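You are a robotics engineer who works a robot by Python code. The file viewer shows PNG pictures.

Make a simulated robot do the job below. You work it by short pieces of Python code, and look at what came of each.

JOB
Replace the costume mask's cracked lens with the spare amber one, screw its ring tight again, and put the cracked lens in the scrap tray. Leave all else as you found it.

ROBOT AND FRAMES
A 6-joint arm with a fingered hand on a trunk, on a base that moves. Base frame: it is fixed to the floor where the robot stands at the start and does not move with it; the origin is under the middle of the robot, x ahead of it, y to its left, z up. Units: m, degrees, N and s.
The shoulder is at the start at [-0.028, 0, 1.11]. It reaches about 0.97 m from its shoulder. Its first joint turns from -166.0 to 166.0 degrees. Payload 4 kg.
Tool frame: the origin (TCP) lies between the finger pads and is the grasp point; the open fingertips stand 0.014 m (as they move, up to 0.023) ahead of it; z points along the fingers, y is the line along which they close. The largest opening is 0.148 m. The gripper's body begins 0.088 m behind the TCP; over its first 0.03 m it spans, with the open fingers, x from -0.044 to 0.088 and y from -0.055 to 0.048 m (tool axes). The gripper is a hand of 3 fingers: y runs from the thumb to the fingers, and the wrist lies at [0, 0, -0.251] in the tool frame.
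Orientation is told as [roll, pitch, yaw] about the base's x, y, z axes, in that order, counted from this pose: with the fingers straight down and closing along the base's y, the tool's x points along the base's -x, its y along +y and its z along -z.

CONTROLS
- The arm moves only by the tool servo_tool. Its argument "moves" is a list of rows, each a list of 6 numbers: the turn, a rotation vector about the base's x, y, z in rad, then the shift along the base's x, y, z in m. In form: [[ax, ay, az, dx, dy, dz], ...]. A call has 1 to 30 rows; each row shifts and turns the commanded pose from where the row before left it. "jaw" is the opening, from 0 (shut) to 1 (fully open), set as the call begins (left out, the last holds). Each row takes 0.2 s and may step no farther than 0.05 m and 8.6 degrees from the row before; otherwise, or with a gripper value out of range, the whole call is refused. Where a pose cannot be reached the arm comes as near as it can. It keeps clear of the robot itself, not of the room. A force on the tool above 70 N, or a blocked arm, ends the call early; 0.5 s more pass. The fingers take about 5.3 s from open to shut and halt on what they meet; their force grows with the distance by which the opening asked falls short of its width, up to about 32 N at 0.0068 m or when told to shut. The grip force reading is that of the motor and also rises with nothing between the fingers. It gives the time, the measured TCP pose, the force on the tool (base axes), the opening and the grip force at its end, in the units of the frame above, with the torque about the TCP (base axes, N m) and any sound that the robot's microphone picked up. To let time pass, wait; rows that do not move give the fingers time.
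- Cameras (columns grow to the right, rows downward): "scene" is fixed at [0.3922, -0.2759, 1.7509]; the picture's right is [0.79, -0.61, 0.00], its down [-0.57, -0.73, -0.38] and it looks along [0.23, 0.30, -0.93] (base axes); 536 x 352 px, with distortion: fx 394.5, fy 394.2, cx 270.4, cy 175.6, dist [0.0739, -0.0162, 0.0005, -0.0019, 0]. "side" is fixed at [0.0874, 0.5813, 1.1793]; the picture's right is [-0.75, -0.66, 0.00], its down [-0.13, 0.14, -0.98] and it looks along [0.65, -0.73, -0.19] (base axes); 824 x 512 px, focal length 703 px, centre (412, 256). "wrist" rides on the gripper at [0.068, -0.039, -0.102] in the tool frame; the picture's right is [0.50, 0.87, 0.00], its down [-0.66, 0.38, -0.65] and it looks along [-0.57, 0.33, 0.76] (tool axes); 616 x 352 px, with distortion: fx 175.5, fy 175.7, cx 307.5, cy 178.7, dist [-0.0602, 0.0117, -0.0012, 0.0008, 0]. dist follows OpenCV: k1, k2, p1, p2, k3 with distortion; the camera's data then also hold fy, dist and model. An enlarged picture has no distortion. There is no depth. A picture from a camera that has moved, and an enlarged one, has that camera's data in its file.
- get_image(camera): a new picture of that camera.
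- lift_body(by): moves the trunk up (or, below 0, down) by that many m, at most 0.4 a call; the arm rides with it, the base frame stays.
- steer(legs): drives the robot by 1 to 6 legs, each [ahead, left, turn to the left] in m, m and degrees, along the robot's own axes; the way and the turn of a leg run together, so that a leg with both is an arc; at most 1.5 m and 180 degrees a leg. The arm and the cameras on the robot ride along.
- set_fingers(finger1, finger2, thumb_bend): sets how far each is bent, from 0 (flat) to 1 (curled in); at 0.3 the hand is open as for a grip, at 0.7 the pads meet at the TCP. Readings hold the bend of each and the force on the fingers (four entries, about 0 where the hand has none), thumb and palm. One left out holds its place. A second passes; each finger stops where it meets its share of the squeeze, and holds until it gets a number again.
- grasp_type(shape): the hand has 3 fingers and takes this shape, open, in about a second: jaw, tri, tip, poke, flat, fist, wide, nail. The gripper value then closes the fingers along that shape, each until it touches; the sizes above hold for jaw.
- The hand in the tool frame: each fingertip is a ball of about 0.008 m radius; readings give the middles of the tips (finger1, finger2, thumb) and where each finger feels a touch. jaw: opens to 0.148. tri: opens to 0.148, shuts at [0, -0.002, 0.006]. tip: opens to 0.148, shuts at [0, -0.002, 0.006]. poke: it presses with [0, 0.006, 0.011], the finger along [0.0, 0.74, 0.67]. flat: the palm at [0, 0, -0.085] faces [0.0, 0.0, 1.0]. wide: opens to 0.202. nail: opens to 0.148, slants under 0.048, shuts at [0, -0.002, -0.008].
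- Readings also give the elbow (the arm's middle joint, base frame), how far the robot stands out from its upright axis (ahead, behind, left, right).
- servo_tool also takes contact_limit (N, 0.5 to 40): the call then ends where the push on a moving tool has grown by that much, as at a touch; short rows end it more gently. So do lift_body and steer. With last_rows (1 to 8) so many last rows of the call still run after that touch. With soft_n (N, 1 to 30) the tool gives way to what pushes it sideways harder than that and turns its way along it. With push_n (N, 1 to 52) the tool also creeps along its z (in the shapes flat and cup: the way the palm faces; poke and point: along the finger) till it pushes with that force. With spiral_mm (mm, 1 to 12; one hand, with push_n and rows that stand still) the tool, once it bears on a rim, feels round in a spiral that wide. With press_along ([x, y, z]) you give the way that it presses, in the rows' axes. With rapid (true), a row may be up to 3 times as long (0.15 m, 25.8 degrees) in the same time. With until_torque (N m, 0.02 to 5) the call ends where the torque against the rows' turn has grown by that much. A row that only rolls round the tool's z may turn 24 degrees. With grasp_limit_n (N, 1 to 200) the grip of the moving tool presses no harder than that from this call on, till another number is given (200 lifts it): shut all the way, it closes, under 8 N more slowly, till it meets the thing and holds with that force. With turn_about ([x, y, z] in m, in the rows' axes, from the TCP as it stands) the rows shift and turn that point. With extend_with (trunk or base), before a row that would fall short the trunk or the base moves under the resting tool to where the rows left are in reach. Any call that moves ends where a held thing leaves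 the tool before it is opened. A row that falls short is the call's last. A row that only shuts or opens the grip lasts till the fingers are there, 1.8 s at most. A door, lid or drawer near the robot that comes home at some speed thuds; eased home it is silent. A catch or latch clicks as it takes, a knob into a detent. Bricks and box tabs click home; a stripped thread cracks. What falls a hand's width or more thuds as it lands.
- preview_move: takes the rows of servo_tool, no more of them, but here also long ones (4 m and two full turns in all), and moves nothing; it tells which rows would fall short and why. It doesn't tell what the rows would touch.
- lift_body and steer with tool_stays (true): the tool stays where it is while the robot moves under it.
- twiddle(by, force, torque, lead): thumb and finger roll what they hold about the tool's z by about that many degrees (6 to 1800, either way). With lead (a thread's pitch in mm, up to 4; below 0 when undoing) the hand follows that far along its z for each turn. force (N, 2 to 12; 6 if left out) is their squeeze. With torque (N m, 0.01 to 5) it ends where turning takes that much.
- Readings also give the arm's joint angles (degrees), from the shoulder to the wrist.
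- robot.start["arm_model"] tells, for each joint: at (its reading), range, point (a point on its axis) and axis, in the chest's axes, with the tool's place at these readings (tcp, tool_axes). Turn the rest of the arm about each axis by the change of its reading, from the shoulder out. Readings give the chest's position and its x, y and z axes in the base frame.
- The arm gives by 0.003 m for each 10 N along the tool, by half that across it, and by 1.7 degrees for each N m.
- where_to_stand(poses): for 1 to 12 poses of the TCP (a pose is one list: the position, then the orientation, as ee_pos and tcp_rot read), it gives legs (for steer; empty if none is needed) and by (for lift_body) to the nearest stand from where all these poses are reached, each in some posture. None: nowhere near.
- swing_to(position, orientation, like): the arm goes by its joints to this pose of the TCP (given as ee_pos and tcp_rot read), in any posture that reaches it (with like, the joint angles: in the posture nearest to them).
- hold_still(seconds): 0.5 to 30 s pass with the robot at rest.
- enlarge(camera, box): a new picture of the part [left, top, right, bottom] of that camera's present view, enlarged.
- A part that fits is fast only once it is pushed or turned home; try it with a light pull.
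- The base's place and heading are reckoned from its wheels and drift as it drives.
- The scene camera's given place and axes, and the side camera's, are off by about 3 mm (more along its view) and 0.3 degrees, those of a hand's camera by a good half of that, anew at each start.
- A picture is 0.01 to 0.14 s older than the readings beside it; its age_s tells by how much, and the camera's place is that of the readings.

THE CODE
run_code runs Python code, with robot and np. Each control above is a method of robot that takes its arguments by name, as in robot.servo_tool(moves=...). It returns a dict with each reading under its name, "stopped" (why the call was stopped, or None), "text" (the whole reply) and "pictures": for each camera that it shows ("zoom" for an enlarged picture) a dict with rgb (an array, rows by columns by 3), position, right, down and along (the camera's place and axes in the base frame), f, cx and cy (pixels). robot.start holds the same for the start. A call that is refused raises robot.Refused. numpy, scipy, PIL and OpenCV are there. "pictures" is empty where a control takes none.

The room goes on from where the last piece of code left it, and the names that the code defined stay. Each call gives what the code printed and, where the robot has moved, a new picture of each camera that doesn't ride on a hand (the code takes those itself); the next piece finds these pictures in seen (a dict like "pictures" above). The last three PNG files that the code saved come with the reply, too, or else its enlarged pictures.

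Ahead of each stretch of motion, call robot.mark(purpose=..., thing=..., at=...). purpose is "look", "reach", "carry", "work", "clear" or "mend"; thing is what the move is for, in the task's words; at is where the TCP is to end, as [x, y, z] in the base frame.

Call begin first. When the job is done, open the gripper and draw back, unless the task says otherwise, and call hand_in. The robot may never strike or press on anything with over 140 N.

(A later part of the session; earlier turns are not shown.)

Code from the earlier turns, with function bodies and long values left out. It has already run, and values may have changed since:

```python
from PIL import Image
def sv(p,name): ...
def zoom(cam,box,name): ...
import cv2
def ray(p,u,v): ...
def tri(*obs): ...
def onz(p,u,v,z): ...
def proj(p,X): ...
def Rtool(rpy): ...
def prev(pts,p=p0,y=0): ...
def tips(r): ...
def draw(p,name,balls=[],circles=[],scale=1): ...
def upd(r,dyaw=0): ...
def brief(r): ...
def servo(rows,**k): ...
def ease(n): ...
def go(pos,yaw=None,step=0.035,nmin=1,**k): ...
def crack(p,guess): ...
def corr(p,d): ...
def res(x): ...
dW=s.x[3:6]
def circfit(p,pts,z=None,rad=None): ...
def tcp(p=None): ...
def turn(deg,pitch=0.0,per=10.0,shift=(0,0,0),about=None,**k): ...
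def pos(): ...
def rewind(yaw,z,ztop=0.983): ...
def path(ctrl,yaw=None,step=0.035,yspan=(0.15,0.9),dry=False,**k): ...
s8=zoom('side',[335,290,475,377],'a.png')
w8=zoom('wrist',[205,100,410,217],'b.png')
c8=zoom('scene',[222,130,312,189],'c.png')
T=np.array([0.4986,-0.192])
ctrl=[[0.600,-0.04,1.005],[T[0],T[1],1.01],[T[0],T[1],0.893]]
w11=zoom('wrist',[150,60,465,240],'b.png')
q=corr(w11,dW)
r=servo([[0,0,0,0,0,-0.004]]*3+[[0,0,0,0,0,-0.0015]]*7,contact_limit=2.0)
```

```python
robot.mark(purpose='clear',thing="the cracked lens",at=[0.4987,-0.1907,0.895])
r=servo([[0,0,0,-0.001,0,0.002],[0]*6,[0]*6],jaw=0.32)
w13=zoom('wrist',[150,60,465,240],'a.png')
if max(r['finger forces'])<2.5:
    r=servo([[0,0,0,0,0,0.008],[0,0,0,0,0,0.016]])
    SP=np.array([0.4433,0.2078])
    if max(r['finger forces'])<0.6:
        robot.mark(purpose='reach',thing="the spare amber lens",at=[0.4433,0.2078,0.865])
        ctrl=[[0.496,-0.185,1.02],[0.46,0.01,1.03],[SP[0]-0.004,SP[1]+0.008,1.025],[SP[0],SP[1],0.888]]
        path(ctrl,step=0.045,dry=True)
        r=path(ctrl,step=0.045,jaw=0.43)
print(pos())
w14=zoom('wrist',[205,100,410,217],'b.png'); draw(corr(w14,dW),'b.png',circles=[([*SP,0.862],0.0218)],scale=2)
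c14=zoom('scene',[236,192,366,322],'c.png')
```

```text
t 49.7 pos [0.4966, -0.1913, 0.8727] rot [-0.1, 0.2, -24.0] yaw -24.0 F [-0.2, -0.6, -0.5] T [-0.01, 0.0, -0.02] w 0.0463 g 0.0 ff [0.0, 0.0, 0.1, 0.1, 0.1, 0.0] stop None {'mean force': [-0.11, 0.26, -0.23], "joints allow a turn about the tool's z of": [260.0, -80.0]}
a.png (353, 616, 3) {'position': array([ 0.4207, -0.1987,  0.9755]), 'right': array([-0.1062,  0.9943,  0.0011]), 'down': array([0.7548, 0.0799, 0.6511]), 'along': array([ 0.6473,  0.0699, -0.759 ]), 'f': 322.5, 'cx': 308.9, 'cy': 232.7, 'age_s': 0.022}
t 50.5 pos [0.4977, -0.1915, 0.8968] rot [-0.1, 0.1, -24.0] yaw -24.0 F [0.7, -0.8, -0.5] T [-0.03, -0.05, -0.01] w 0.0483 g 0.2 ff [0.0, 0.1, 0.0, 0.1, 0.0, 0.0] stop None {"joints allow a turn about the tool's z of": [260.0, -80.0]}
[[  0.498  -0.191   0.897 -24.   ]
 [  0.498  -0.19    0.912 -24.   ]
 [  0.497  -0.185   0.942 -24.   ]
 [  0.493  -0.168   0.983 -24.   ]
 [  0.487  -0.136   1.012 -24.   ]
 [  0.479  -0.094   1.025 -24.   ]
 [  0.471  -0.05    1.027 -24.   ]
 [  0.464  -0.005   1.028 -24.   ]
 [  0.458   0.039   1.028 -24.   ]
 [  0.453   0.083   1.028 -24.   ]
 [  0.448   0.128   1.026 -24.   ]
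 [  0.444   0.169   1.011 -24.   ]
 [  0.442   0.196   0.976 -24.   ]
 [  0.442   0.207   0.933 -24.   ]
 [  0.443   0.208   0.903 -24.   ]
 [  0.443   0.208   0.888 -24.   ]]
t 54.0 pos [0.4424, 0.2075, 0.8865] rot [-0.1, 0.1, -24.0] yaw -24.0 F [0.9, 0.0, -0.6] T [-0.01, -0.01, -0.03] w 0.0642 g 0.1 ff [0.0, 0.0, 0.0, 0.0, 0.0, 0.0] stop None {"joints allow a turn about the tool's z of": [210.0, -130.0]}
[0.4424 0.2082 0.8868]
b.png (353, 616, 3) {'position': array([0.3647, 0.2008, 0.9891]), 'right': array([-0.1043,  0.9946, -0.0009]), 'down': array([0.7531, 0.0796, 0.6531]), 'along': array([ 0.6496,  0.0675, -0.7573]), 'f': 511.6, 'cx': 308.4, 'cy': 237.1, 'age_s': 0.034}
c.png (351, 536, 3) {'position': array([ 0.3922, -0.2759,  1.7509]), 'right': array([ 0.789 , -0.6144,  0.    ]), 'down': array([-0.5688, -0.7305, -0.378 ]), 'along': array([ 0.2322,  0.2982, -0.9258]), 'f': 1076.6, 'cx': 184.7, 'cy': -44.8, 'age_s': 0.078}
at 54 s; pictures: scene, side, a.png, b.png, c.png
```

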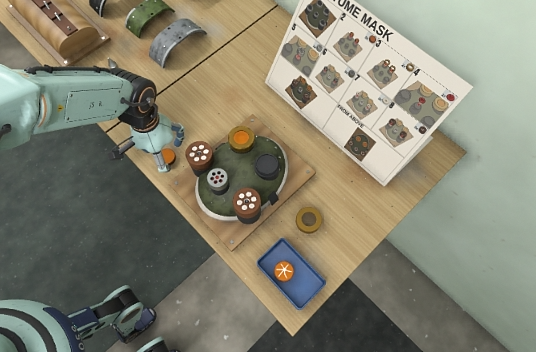

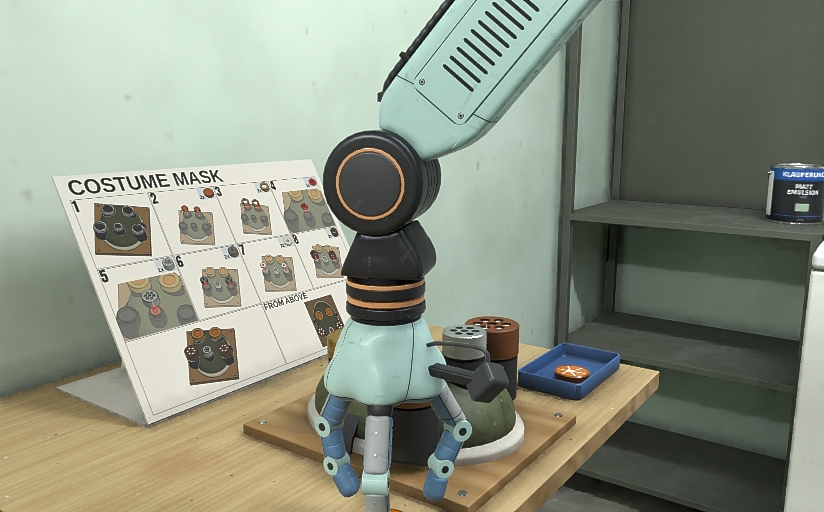

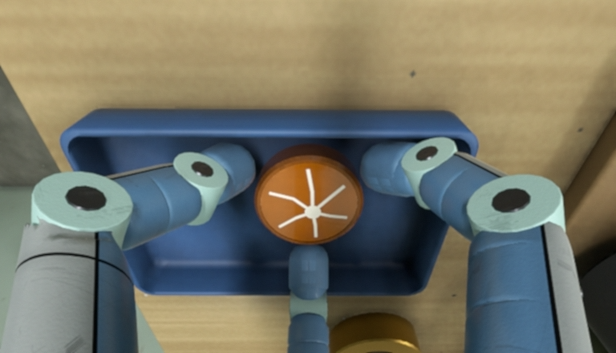

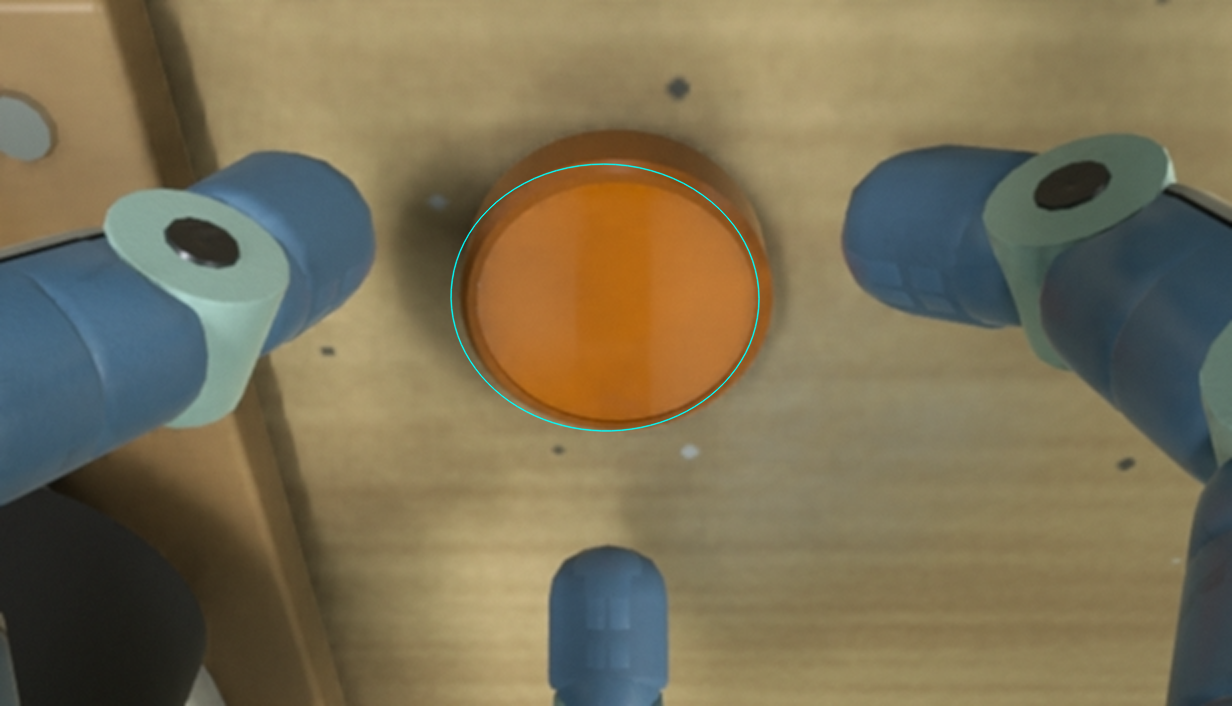

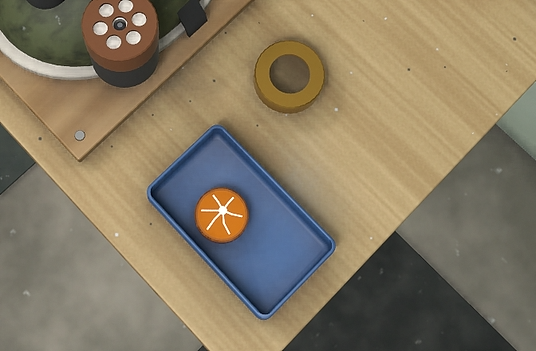

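```python
r=servo([[0,0,0,0,0.0003,-0.011],[0,0,0,0,0,-0.007],[0,0,0,0,0,-0.0027]])
print(pos())
r=servo([[0]*6],jaw=0.0,grasp_limit_n=8); p_sp=pos(); print(p_sp,r['fingertips'])
w15=zoom('wrist',[205,100,410,217],'a.png')
ff=r['finger forces']
if min(ff[0],ff[1],ff[4])>3 and 0.035<r['width']<0.043:
    robot.mark(purpose='carry',thing="the spare amber lens, into the mask's eye",at=[0.6058,0.0102,0.960])
    r=servo([[0,0,0,0,0,0.004],[0,0,0,0,0,0.008],[0,0,0,0,0,0.012]])
w16=zoom('wrist',[205,100,410,217],'b.png')
s16=zoom('side',[290,410,470,512],'c.png')
```

```text
t 54.8 pos [0.4427, 0.2074, 0.8658] rot [-0.1, 0.0, -24.0] yaw -24.0 F [0.2, 0.4, 0.3] T [0.01, -0.01, 0.0] w 0.0642 g 0.0 ff [0.0, 0.1, 0.1, 0.1, 0.0, 0.0] stop None {"joints allow a turn about the tool's z of": [210.0, -130.0]}
[0.4429 0.2077 0.8663]
t 56.5 pos [0.4426, 0.2073, 0.8659] rot [-0.1, 0.0, -24.0] yaw -24.0 F [0.0, 0.4, -1.2] T [0.03, -0.02, -0.01] w 0.0404 g 8.3 ff [7.0, 6.1, 0.0, 0.0, 6.3, 0.1] stop None {'mean force': [-0.06, 0.04, -0.06], 'touch': [[0.0191, 0.0109, 0.0057], [-0.0203, 0.0126, 0.0049], [-0.0001, -0.019, 0.0052]], "joints allow a turn about the tool's z of": [210.0, -130.0]}
[0.4428 0.2076 0.8664] [[0.0238, 0.014, 0.0052], [-0.0249, 0.0154, 0.005], [-0.0005, -0.0256, 0.0046]]
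a.png (353, 616, 3) {'position': array([0.3653, 0.2   , 0.9689]), 'right': array([-0.1047,  0.9945, -0.0015]), 'down': array([0.7533, 0.0803, 0.6528]), 'along': array([ 0.6494,  0.0671, -0.7575]), 'f': 511.6, 'cx': 308.4, 'cy': 237.1, 'age_s': 0.024}
t 57.6 pos [0.4419, 0.2073, 0.8904] rot [-0.1, 0.0, -24.0] yaw -24.0 F [0.0, -0.1, -0.9] T [-0.02, 0.0, 0.01] w 0.0404 g 8.3 ff [6.7, 6.2, 0.0, 0.0, 6.2, 0.0] stop None {'touch': [[0.0193, 0.0123, 0.0054], [-0.0196, 0.0136, 0.0057], [-0.0001, -0.0186, 0.0047]], "joints allow a turn about the tool's z of": [210.0, -130.0]}
b.png (353, 616, 3) {'position': array([0.3658, 0.2   , 0.9926]), 'right': array([-0.1065,  0.9944,  0.    ]), 'down': array([0.7532, 0.0807, 0.6529]), 'along': array([ 0.6492,  0.0696, -0.7575]), 'f': 511.6, 'cx': 308.4, 'cy': 237.1, 'age_s': 0.044}
c.png (512, 824, 3) {'position': array([0.0874, 0.5813, 1.1793]), 'right': array([-0.7474, -0.6644,  0.    ]), 'down': array([-0.1275,  0.1434, -0.9814]), 'along': array([ 0.6521, -0.7335, -0.1919]), 'f': 3219.8, 'cx': 558.5, 'cy': -659.9, 'age_s': 0.114}
at 58 s; pictures: scene, side, a.png, b.png, c.png
```

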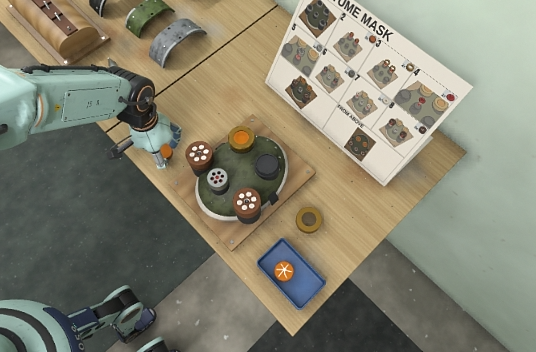

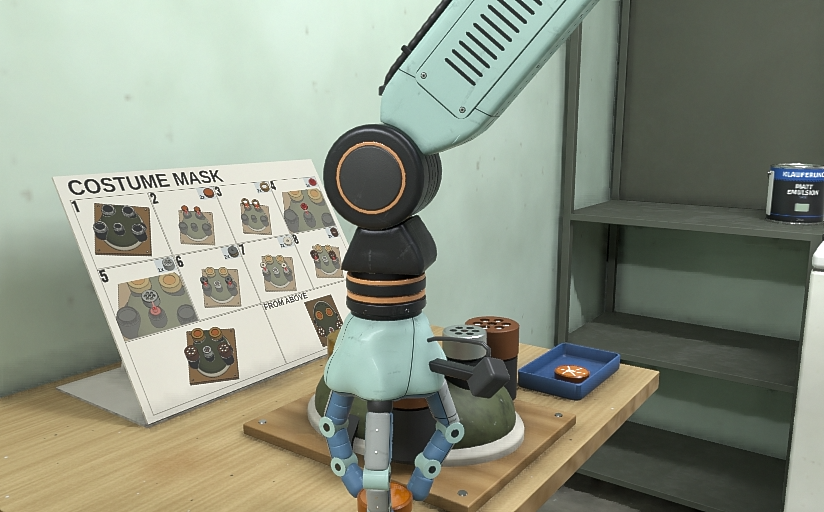

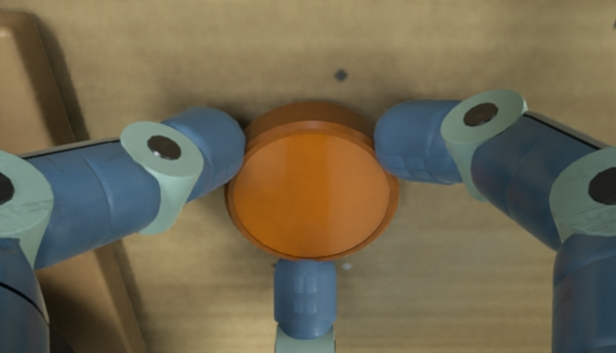

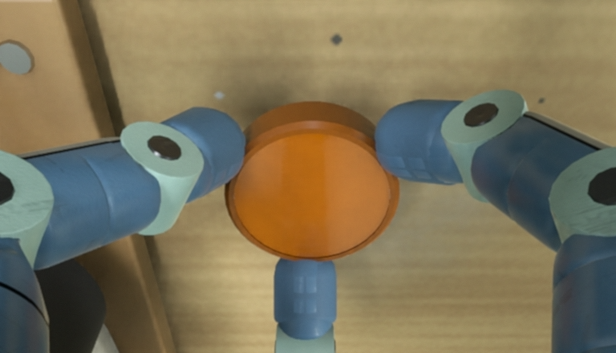

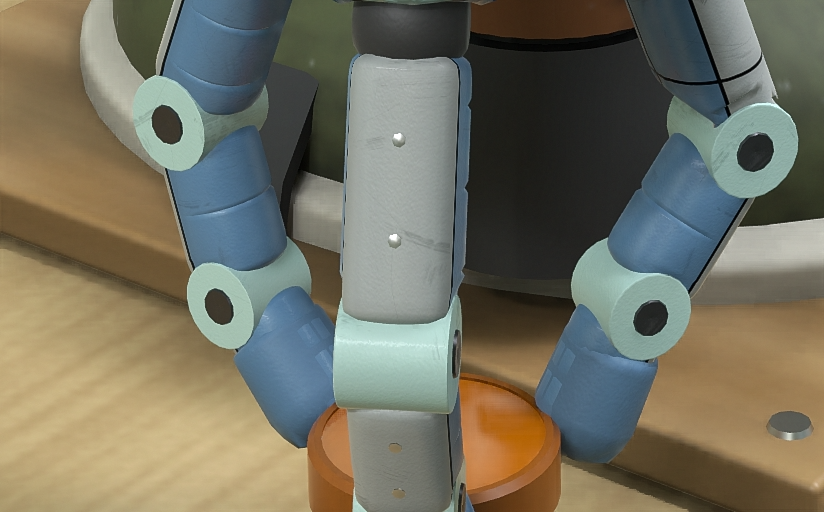

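```python
ctrl=[[0.4425,0.2075,1.02],[0.6055,0.0088,1.025],[0.6055,0.0088,0.971]]
path(ctrl,yaw=6,step=0.03,yspan=(0.3,0.9),dry=True)
r=path(ctrl,yaw=6,step=0.03,yspan=(0.3,0.9))
print(pos())
s17=zoom('side',[335,280,475,367],'a.png')
w17=zoom('wrist',[205,100,410,217],'b.png')
c17=zoom('scene',[222,130,312,189],'c.png')
```

```text
[[  0.443   0.208   0.89  -24.   ]
 [  0.443   0.208   0.9   -24.   ]
 [  0.444   0.206   0.918 -24.   ]
 [  0.447   0.202   0.946 -24.   ]
 [  0.455   0.193   0.971 -24.   ]
 [  0.466   0.179   0.992 -23.615]
 [  0.48    0.161   1.008 -19.769]
 [  0.497   0.141   1.017 -15.923]
 [  0.514   0.12    1.022 -12.077]
 [  0.532   0.098   1.023  -8.231]
 [  0.55    0.077   1.022  -4.385]
 [  0.567   0.055   1.018  -0.538]
 [  0.584   0.034   1.011   3.308]
 [  0.599   0.016   0.996   6.   ]
 [  0.605   0.01    0.98    6.   ]
 [  0.606   0.009   0.971   6.   ]]
t 61.1 pos [0.6055, 0.0089, 0.9697] rot [-0.2, 0.0, 5.9] yaw 5.9 F [-0.6, 0.0, 0.2] T [0.0, 0.03, 0.03] w 0.0396 g 8.4 ff [6.1, 6.5, 0.1, 0.0, 6.0, 0.1] stop None {'touch': [[0.0192, 0.0121, 0.0053], [-0.0198, 0.012, 0.0047], [-0.0002, -0.0191, 0.0062]], "joints allow a turn about the tool's z of": [260.0, -70.0]}
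[0.6057 0.0089 0.9701]
a.png (512, 824, 3) {'position': array([0.0874, 0.5813, 1.1793]), 'right': array([-0.7474, -0.6644,  0.    ]), 'down': array([-0.1275,  0.1434, -0.9814]), 'along': array([ 0.6521, -0.7335, -0.1919]), 'f': 4139.3, 'cx': 453.2, 'cy': -141.2, 'age_s': 0.09}
b.png (353, 616, 3) {'position': array([ 0.5424, -0.0365,  1.0726]), 'right': array([-0.5864,  0.81  , -0.0034]), 'down': array([0.6121, 0.4459, 0.653 ]), 'along': array([ 0.5305,  0.3809, -0.7574]), 'f': 511.6, 'cx': 308.4, 'cy': 237.1, 'age_s': 0.053}
c.png (351, 536, 3) {'position': array([ 0.3922, -0.2759,  1.7509]), 'right': array([ 0.789 , -0.6144,  0.    ]), 'down': array([-0.5688, -0.7305, -0.378 ]), 'along': array([ 0.2322,  0.2982, -0.9258]), 'f': 2345.6, 'cx': 287.8, 'cy': 271.1, 'age_s': 0.064}
at 61 s; pictures: scene, side, a.png, b.png, c.png
```

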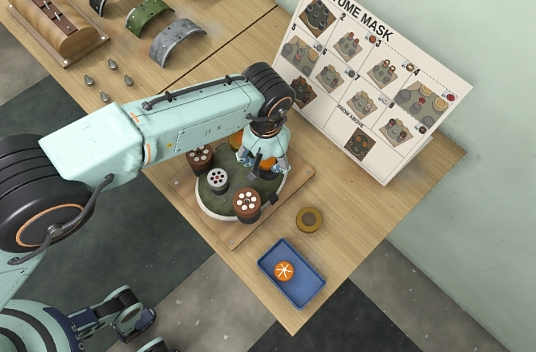

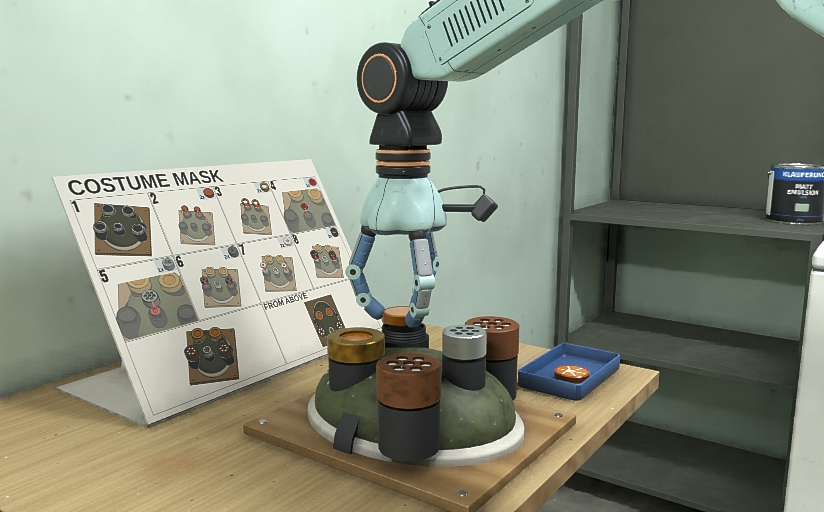

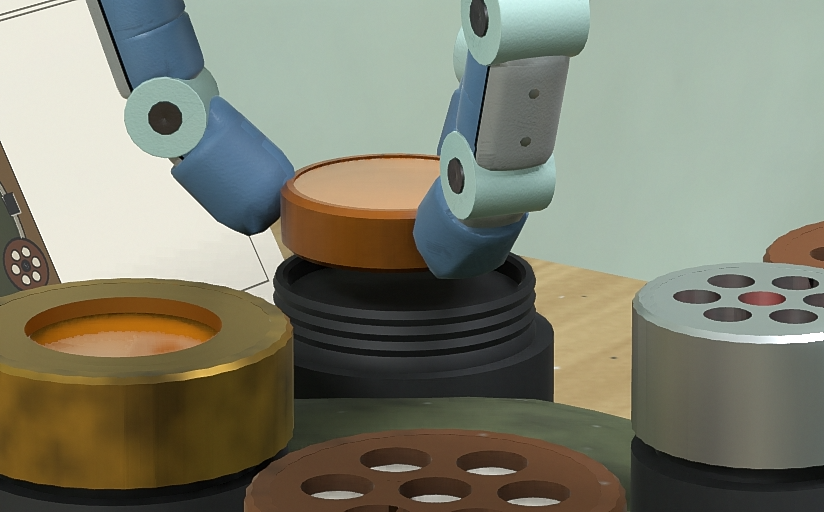

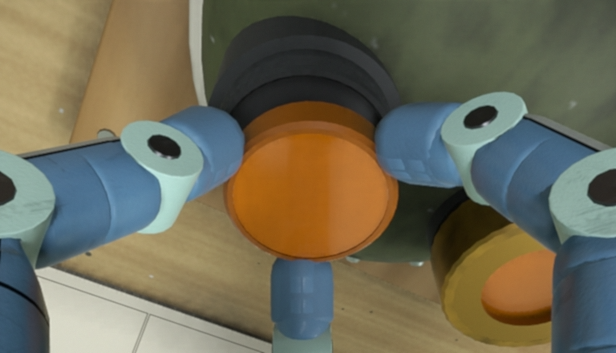

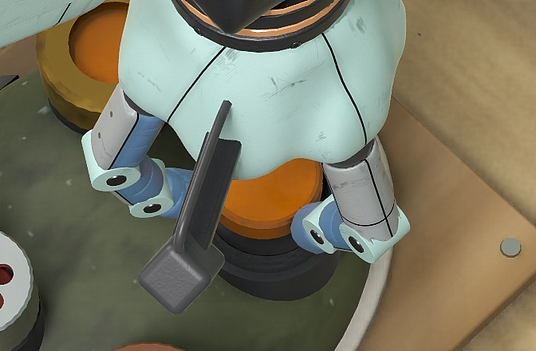

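```python
def orange(p):
    im=p['rgb'].astype(float); return (im[...,0]-im[...,2]>45)&(im[...,0]>1.45*im[...,1])
def redge(p,rows,cols,side):
    im=p['rgb'].astype(float); g=(im[...,0]-im[...,1])/(im[...,0]+im[...,1]+20); out=[]
    for v in range(*rows):
        l=g[v,cols[0]:cols[1]]; i=np.where(l>0.17)[0]
        if len(i)==0: continue
        if side>0:
            j=i.max(); 
            if j+1<len(l): out.append((cols[0]+j+(l[j]-0.17)/(l[j]-l[j+1]),v))
        else:
            j=i.min()
            if j>0: out.append((cols[0]+j-(l[j]-0.17)/(l[j]-l[j-1]),v))
    out=np.array(out); return out[np.argsort(-side*out[:,0])[:8]].mean(0)
print('scene',redge(c8,(170,205),(300,335),1),redge(c17,(165,195),(300,335),1))
print('side',redge(s8,(185,210),(275,310),-1),redge(s17,(200,235),(275,310),-1))
def big(p,box,k=5,gam=0.6):
    im=p['rgb'][box[1]:box[3],box[0]:box[2]].astype(float)/255
    return cv2.resize((im**gam*255).astype(np.uint8),None,fx=k,fy=k,interpolation=cv2.INTER_CUBIC)
Image.fromarray(np.hstack([big(c8,(210,140,350,310),4),big(c17,(210,140,350,310),4)])).save('a.png')
Image.fromarray(np.hstack([big(w8,(195,0,415,270),3),big(w17,(195,0,415,270),3)])).save('b.png')
```

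```text
scene [326.2516 192.5   ] [323.728 178.75 ]
side [295.0984 188.5   ] [287.4249 204.625 ]
at 61 s; pictures: a.png, b.png
```

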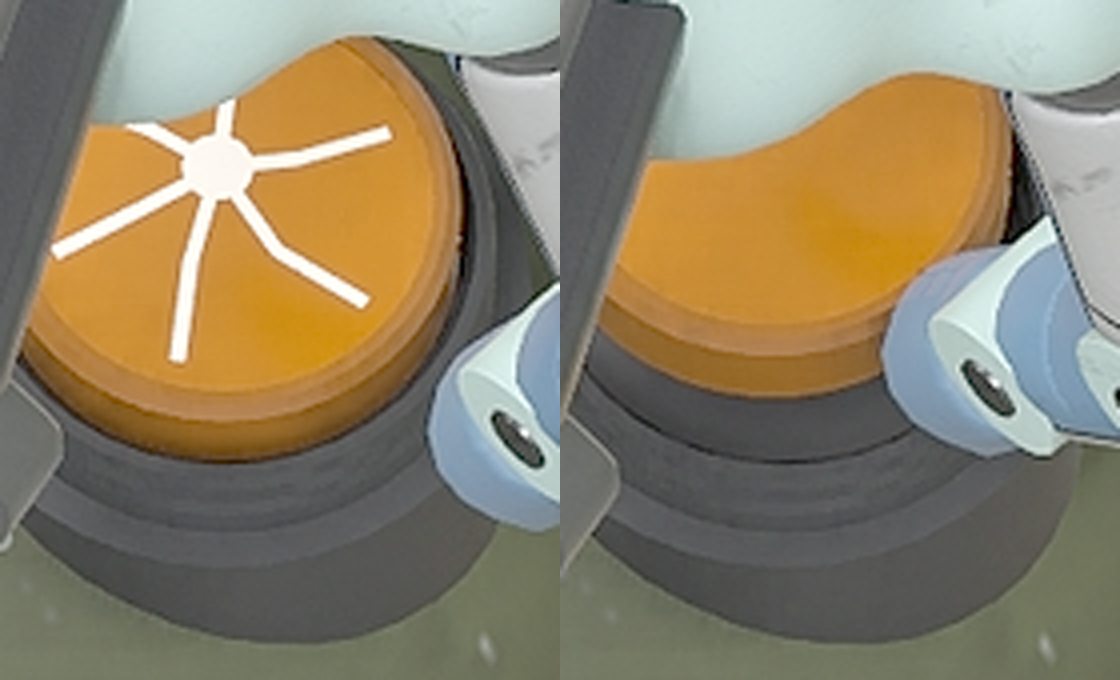

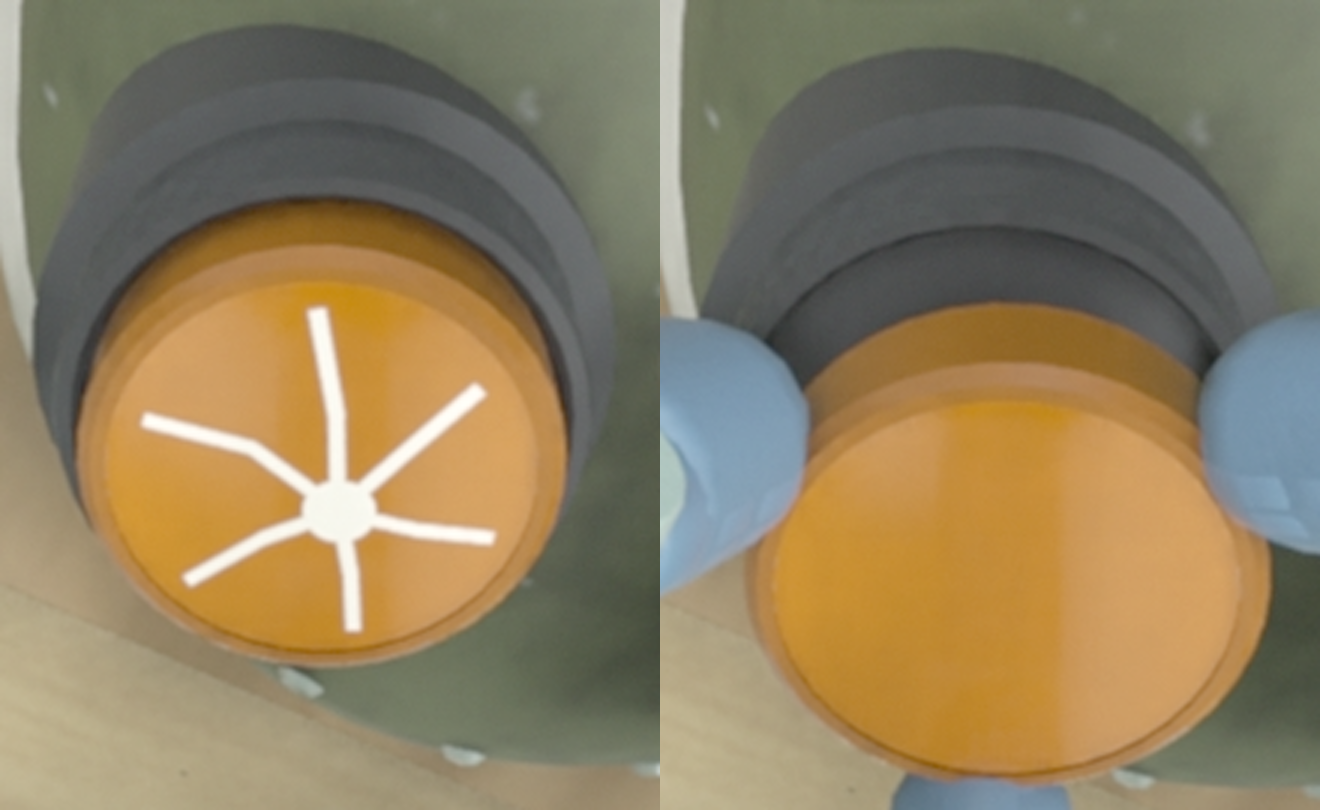

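```python
r=servo([[0,0,0,-0.0002,-0.0012,-0.0025],[0,0,0,-0.0001,-0.00085,-0.002]])
print(pos())
s18=zoom('side',[335,280,475,367],'a.png')
w18=zoom('wrist',[205,100,410,217],'b.png')
c18=zoom('scene',[222,130,312,189],'c.png')
print('scene',redge(c8,(170,205),(300,335),1),redge(c18,(165,200),(300,335),1))
Image.fromarray(big(w18,(195,0,415,270),3)).save('b.png')
```

```text
t 62.0 pos [0.6049, 0.0065, 0.9661] rot [-0.2, -0.1, 5.9] yaw 5.9 F [1.0, 0.5, -0.3] T [0.03, 0.01, -0.03] w 0.0396 g 7.5 ff [6.7, 6.5, 0.0, 0.0, 5.6, 0.1] stop None {'touch': [[0.0188, 0.0117, 0.0049], [-0.0207, 0.0121, 0.005], [0.0, -0.0187, 0.0058]], "joints allow a turn about the tool's z of": [260.0, -70.0]}
[0.6057 0.0075 0.966 ]
a.png (512, 824, 3) {'position': array([0.0874, 0.5813, 1.1793]), 'right': array([-0.7474, -0.6644,  0.    ]), 'down': array([-0.1275,  0.1434, -0.9814]), 'along': array([ 0.6521, -0.7335, -0.1919]), 'f': 4139.3, 'cx': 453.2, 'cy': -141.2, 'age_s': 0.059}
b.png (353, 616, 3) {'position': array([ 0.5429, -0.0365,  1.0679]), 'right': array([-0.5852,  0.8109, -0.0064]), 'down': array([0.6123, 0.4471, 0.6522]), 'along': array([ 0.5316,  0.3777, -0.7581]), 'f': 511.6, 'cx': 308.4, 'cy': 237.1, 'age_s': 0.055}
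c.png (351, 536, 3) {'position': array([ 0.3922, -0.2759,  1.7509]), 'right': array([ 0.789 , -0.6144,  0.    ]), 'down': array([-0.5688, -0.7305, -0.378 ]), 'along': array([ 0.2322,  0.2982, -0.9258]), 'f': 2345.6, 'cx': 287.8, 'cy': 271.1, 'age_s': 0.1}
scene [326.2516 192.5   ] [322.9562 190.75  ]
at 62 s; pictures: scene, side, a.png, c.png, b.png
```

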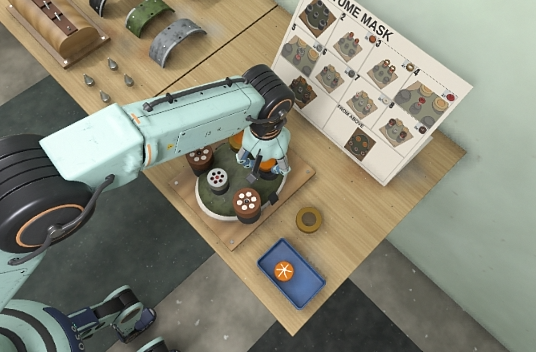

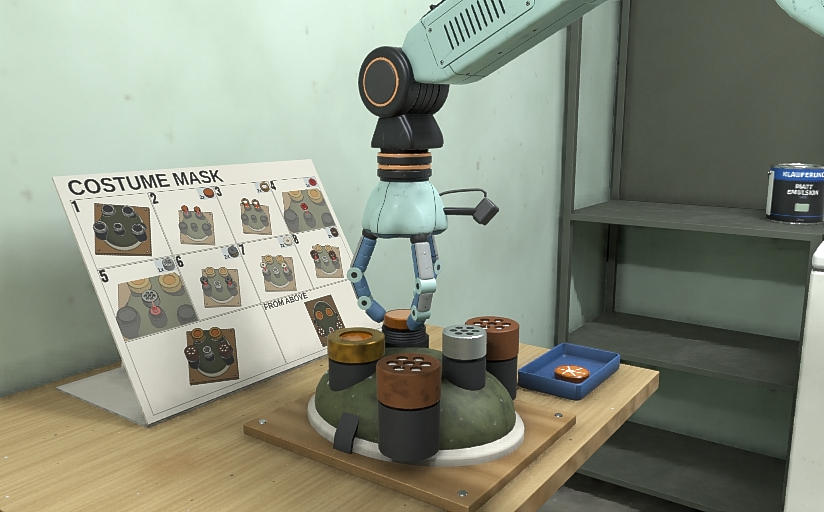

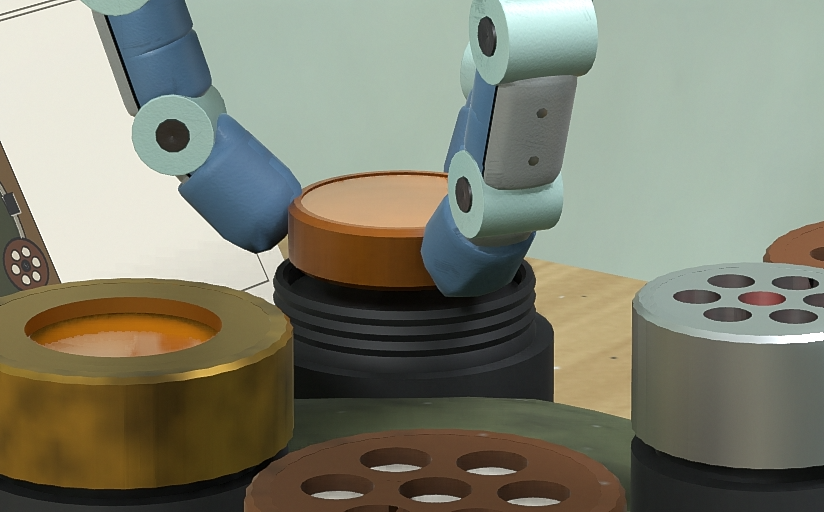

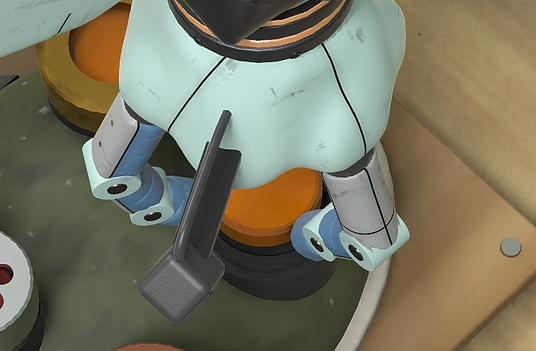

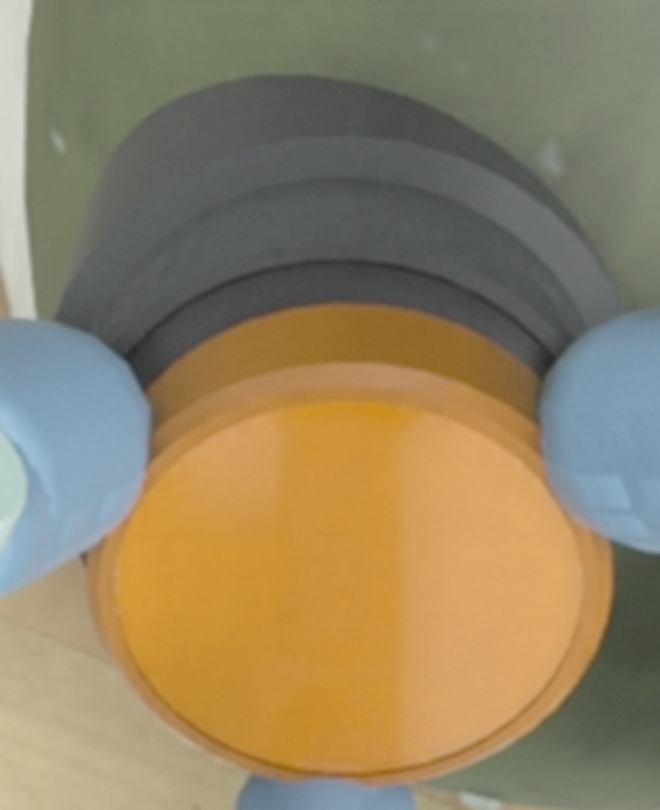

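```python
r=servo([[0,0,0,0.00016,-0.00065,-0.001]]+[[0,0,0,0,0,-0.0011]]*6,contact_limit=3.0)
print(pos())
s19=zoom('side',[335,290,475,377],'a.png')
w19=zoom('wrist',[205,100,410,217],'b.png')
Image.fromarray(big(w19,(195,0,415,270),3)).save('b.png')
```

```text
t 63.9 pos [0.6046, 0.0063, 0.9611] rot [-0.2, 0.0, 5.9] yaw 5.9 F [-0.4, 0.0, 0.7] T [0.0, 0.02, -0.02] w 0.0395 g 8.6 ff [7.6, 6.6, 0.1, 0.0, 5.8, 0.1] stop stopped in row 7: the force on the tool changed by as much as was asked; the commanded pose now lies on the row's line, as far along as the tool got {'touch': [[0.0191, 0.012, 0.0056], [-0.0198, 0.0133, 0.0054], [0.0002, -0.0194, 0.0053]], "joints allow a turn about the tool's z of": [260.0, -70.0], 'stopped in row 7': "the force on the tool changed by as much as was asked; the commanded pose now lies on the row's line, as far along as the tool got"}
[0.6051 0.0067 0.9615]
a.png (512, 824, 3) {'position': array([0.0874, 0.5813, 1.1793]), 'right': array([-0.7474, -0.6644,  0.    ]), 'down': array([-0.1275,  0.1434, -0.9814]), 'along': array([ 0.6521, -0.7335, -0.1919]), 'f': 4139.3, 'cx': 453.2, 'cy': -200.1, 'age_s': 0.111}
b.png (353, 616, 3) {'position': array([ 0.5422, -0.0383,  1.064 ]), 'right': array([-0.5867,  0.8097, -0.0041]), 'down': array([0.6125, 0.4472, 0.6518]), 'along': array([ 0.5296,  0.3798, -0.7584]), 'f': 511.6, 'cx': 308.4, 'cy': 237.1, 'age_s': 0.041}
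at 64 s; pictures: scene, side, a.png, b.png
```

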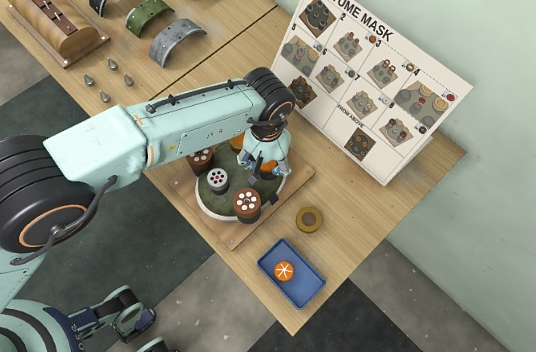

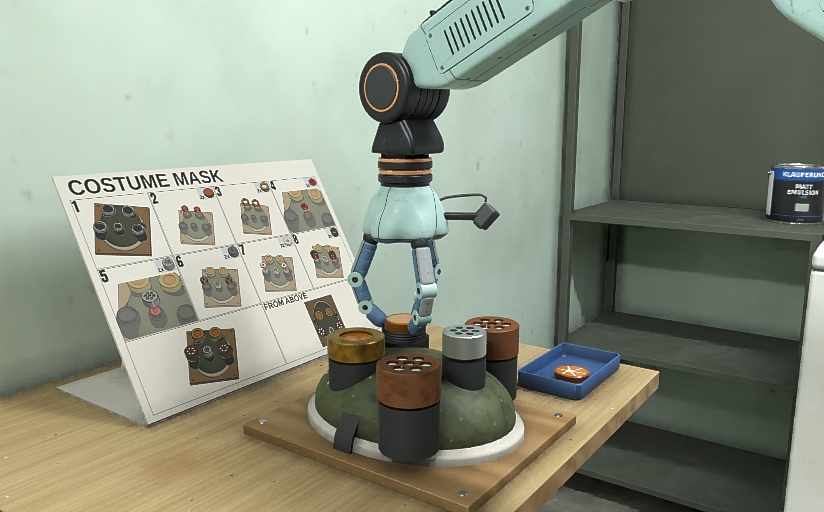

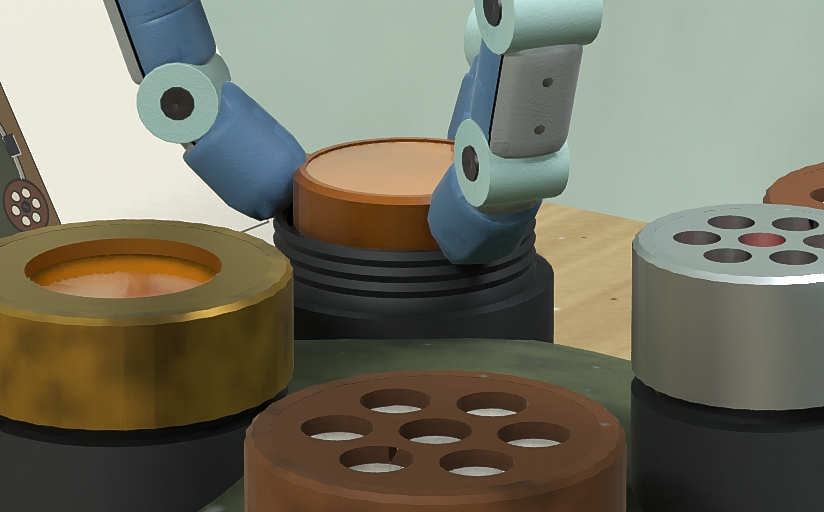

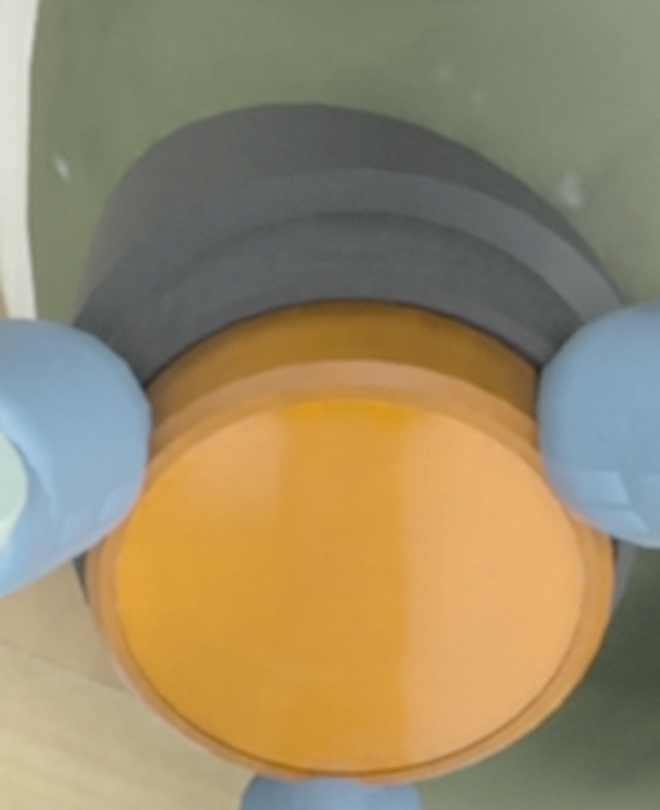

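```python
robot.mark(purpose='clear',thing="the spare amber lens",at=[0.605,0.007,0.9615])
r=servo([[0]*6],jaw=0.49)
s20=zoom('side',[335,290,475,377],'a.png')
w20=zoom('wrist',[205,100,410,217],'b.png')
Image.fromarray(big(w20,(195,0,415,270),3)).save('b.png')
```

```text
t 65.1 pos [0.6046, 0.0063, 0.961] rot [-0.2, -0.1, 5.9] yaw 5.9 F [-0.2, 0.5, 0.7] T [0.02, -0.03, 0.0] w 0.0724 g 0.1 ff [0.0, 0.0, 0.1, 0.1, 0.0, 0.0] stop None {'mean force': [0.0, 0.05, -0.04], "joints allow a turn about the tool's z of": [260.0, -70.0]}
a.png (512, 824, 3) {'position': array([0.0874, 0.5813, 1.1793]), 'right': array([-0.7474, -0.6644,  0.    ]), 'down': array([-0.1275,  0.1434, -0.9814]), 'along': array([ 0.6521, -0.7335, -0.1919]), 'f': 4139.3, 'cx': 453.2, 'cy': -200.1, 'age_s': 0.114}
b.png (353, 616, 3) {'position': array([ 0.5422, -0.0383,  1.0639]), 'right': array([-0.5868,  0.8097, -0.0045]), 'down': array([0.6123, 0.4474, 0.6519]), 'along': array([ 0.5299,  0.3797, -0.7584]), 'f': 511.6, 'cx': 308.4, 'cy': 237.1, 'age_s': 0.044}
at 65 s; pictures: scene, side, a.png, b.png
```

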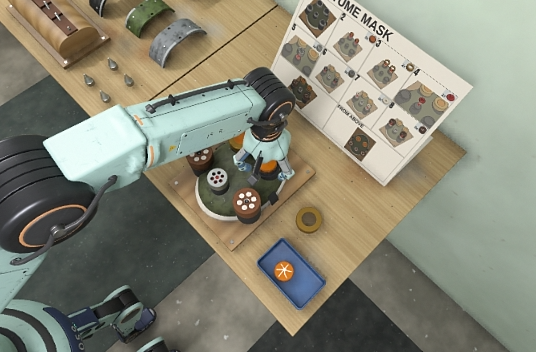

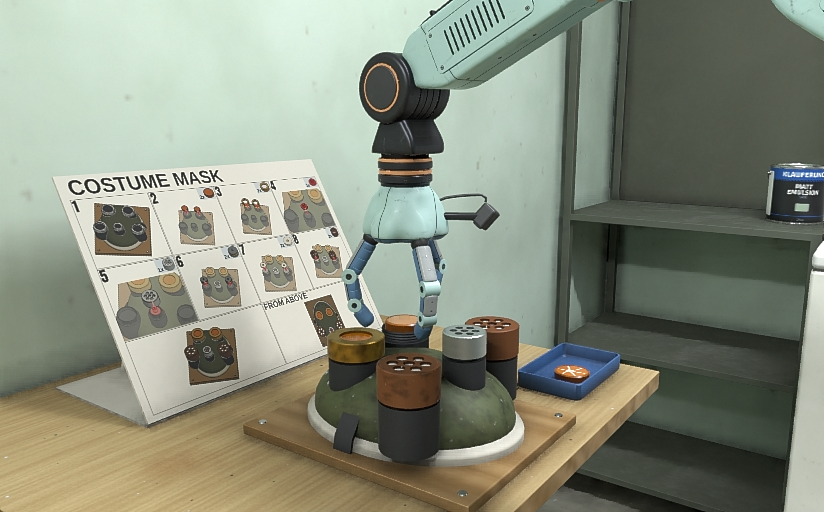

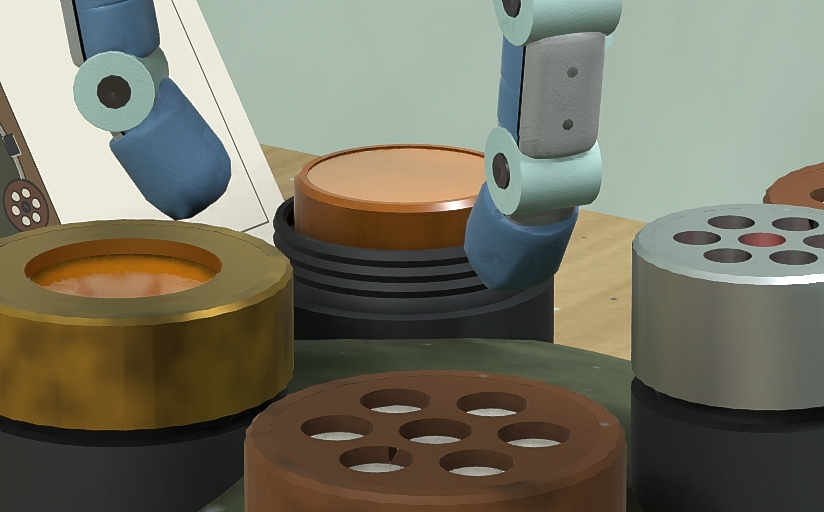

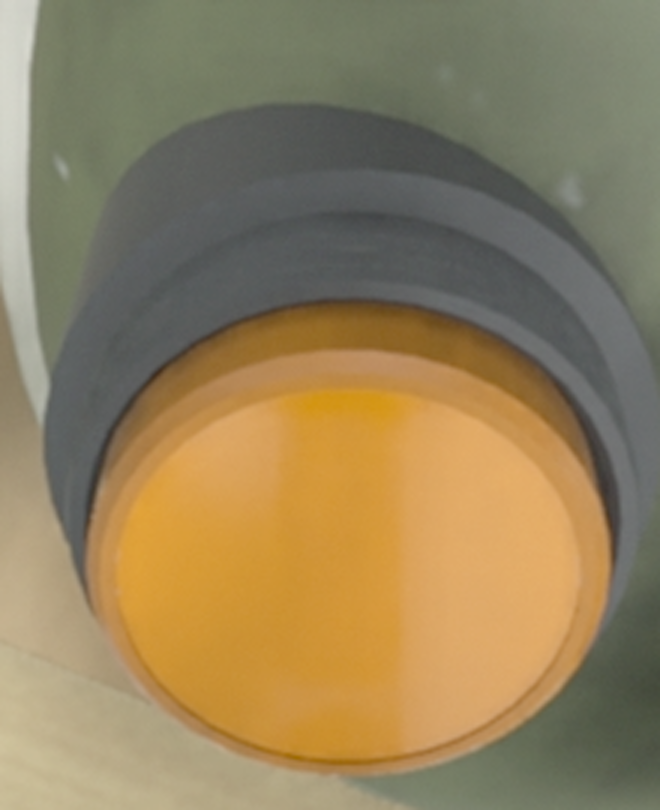

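```python
RP=np.array([0.6163,-0.135])
robot.mark(purpose='reach',thing="the lens ring",at=[0.6163,-0.135,0.866])
ctrl=[[0.605,0.007,1.005],[RP[0],RP[1],1.0],[RP[0],RP[1],0.890]]
path(ctrl,yaw=36,dry=True)
r=path(ctrl,yaw=36); print(pos())
w21=zoom('wrist',[205,90,410,207],'a.png'); draw(corr(w21,dW),'a.png',circles=[([*RP,0.8692],0.03),([*RP,0.8697],0.0175)],scale=2)
```

```text
[[ 0.605  0.007  0.961  5.9  ]
 [ 0.605  0.005  0.973  5.9  ]
 [ 0.606 -0.008  0.991  5.9  ]
 [ 0.609 -0.04   1.002 11.347]
 [ 0.612 -0.075  1.001 17.08 ]
 [ 0.614 -0.106  0.987 22.813]
 [ 0.615 -0.125  0.958 28.547]
 [ 0.616 -0.133  0.925 34.28 ]
 [ 0.616 -0.135  0.902 36.   ]
 [ 0.616 -0.135  0.89  36.   ]]
t 67.3 pos [0.6155, -0.135, 0.8896] rot [0.3, -0.1, 36.0] yaw 36.0 F [0.0, 0.2, -0.1] T [-0.03, 0.0, 0.02] w 0.0725 g 0.2 ff [0.0, 0.1, 0.0, 0.1, 0.0, 0.0] stop None {"joints allow a turn about the tool's z of": [310.0, -30.0]}
[ 0.6163 -0.1346  0.8897]
a.png (353, 616, 3) {'position': array([ 0.5854, -0.2062,  0.9913]), 'right': array([-0.9139,  0.406 ,  0.003 ]), 'down': array([0.3076, 0.6877, 0.6576]), 'along': array([ 0.265 ,  0.6019, -0.7533]), 'f': 510.2, 'cx': 308.5, 'cy': 267.2, 'age_s': 0.053}
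at 67 s; pictures: scene, side, a.png
```

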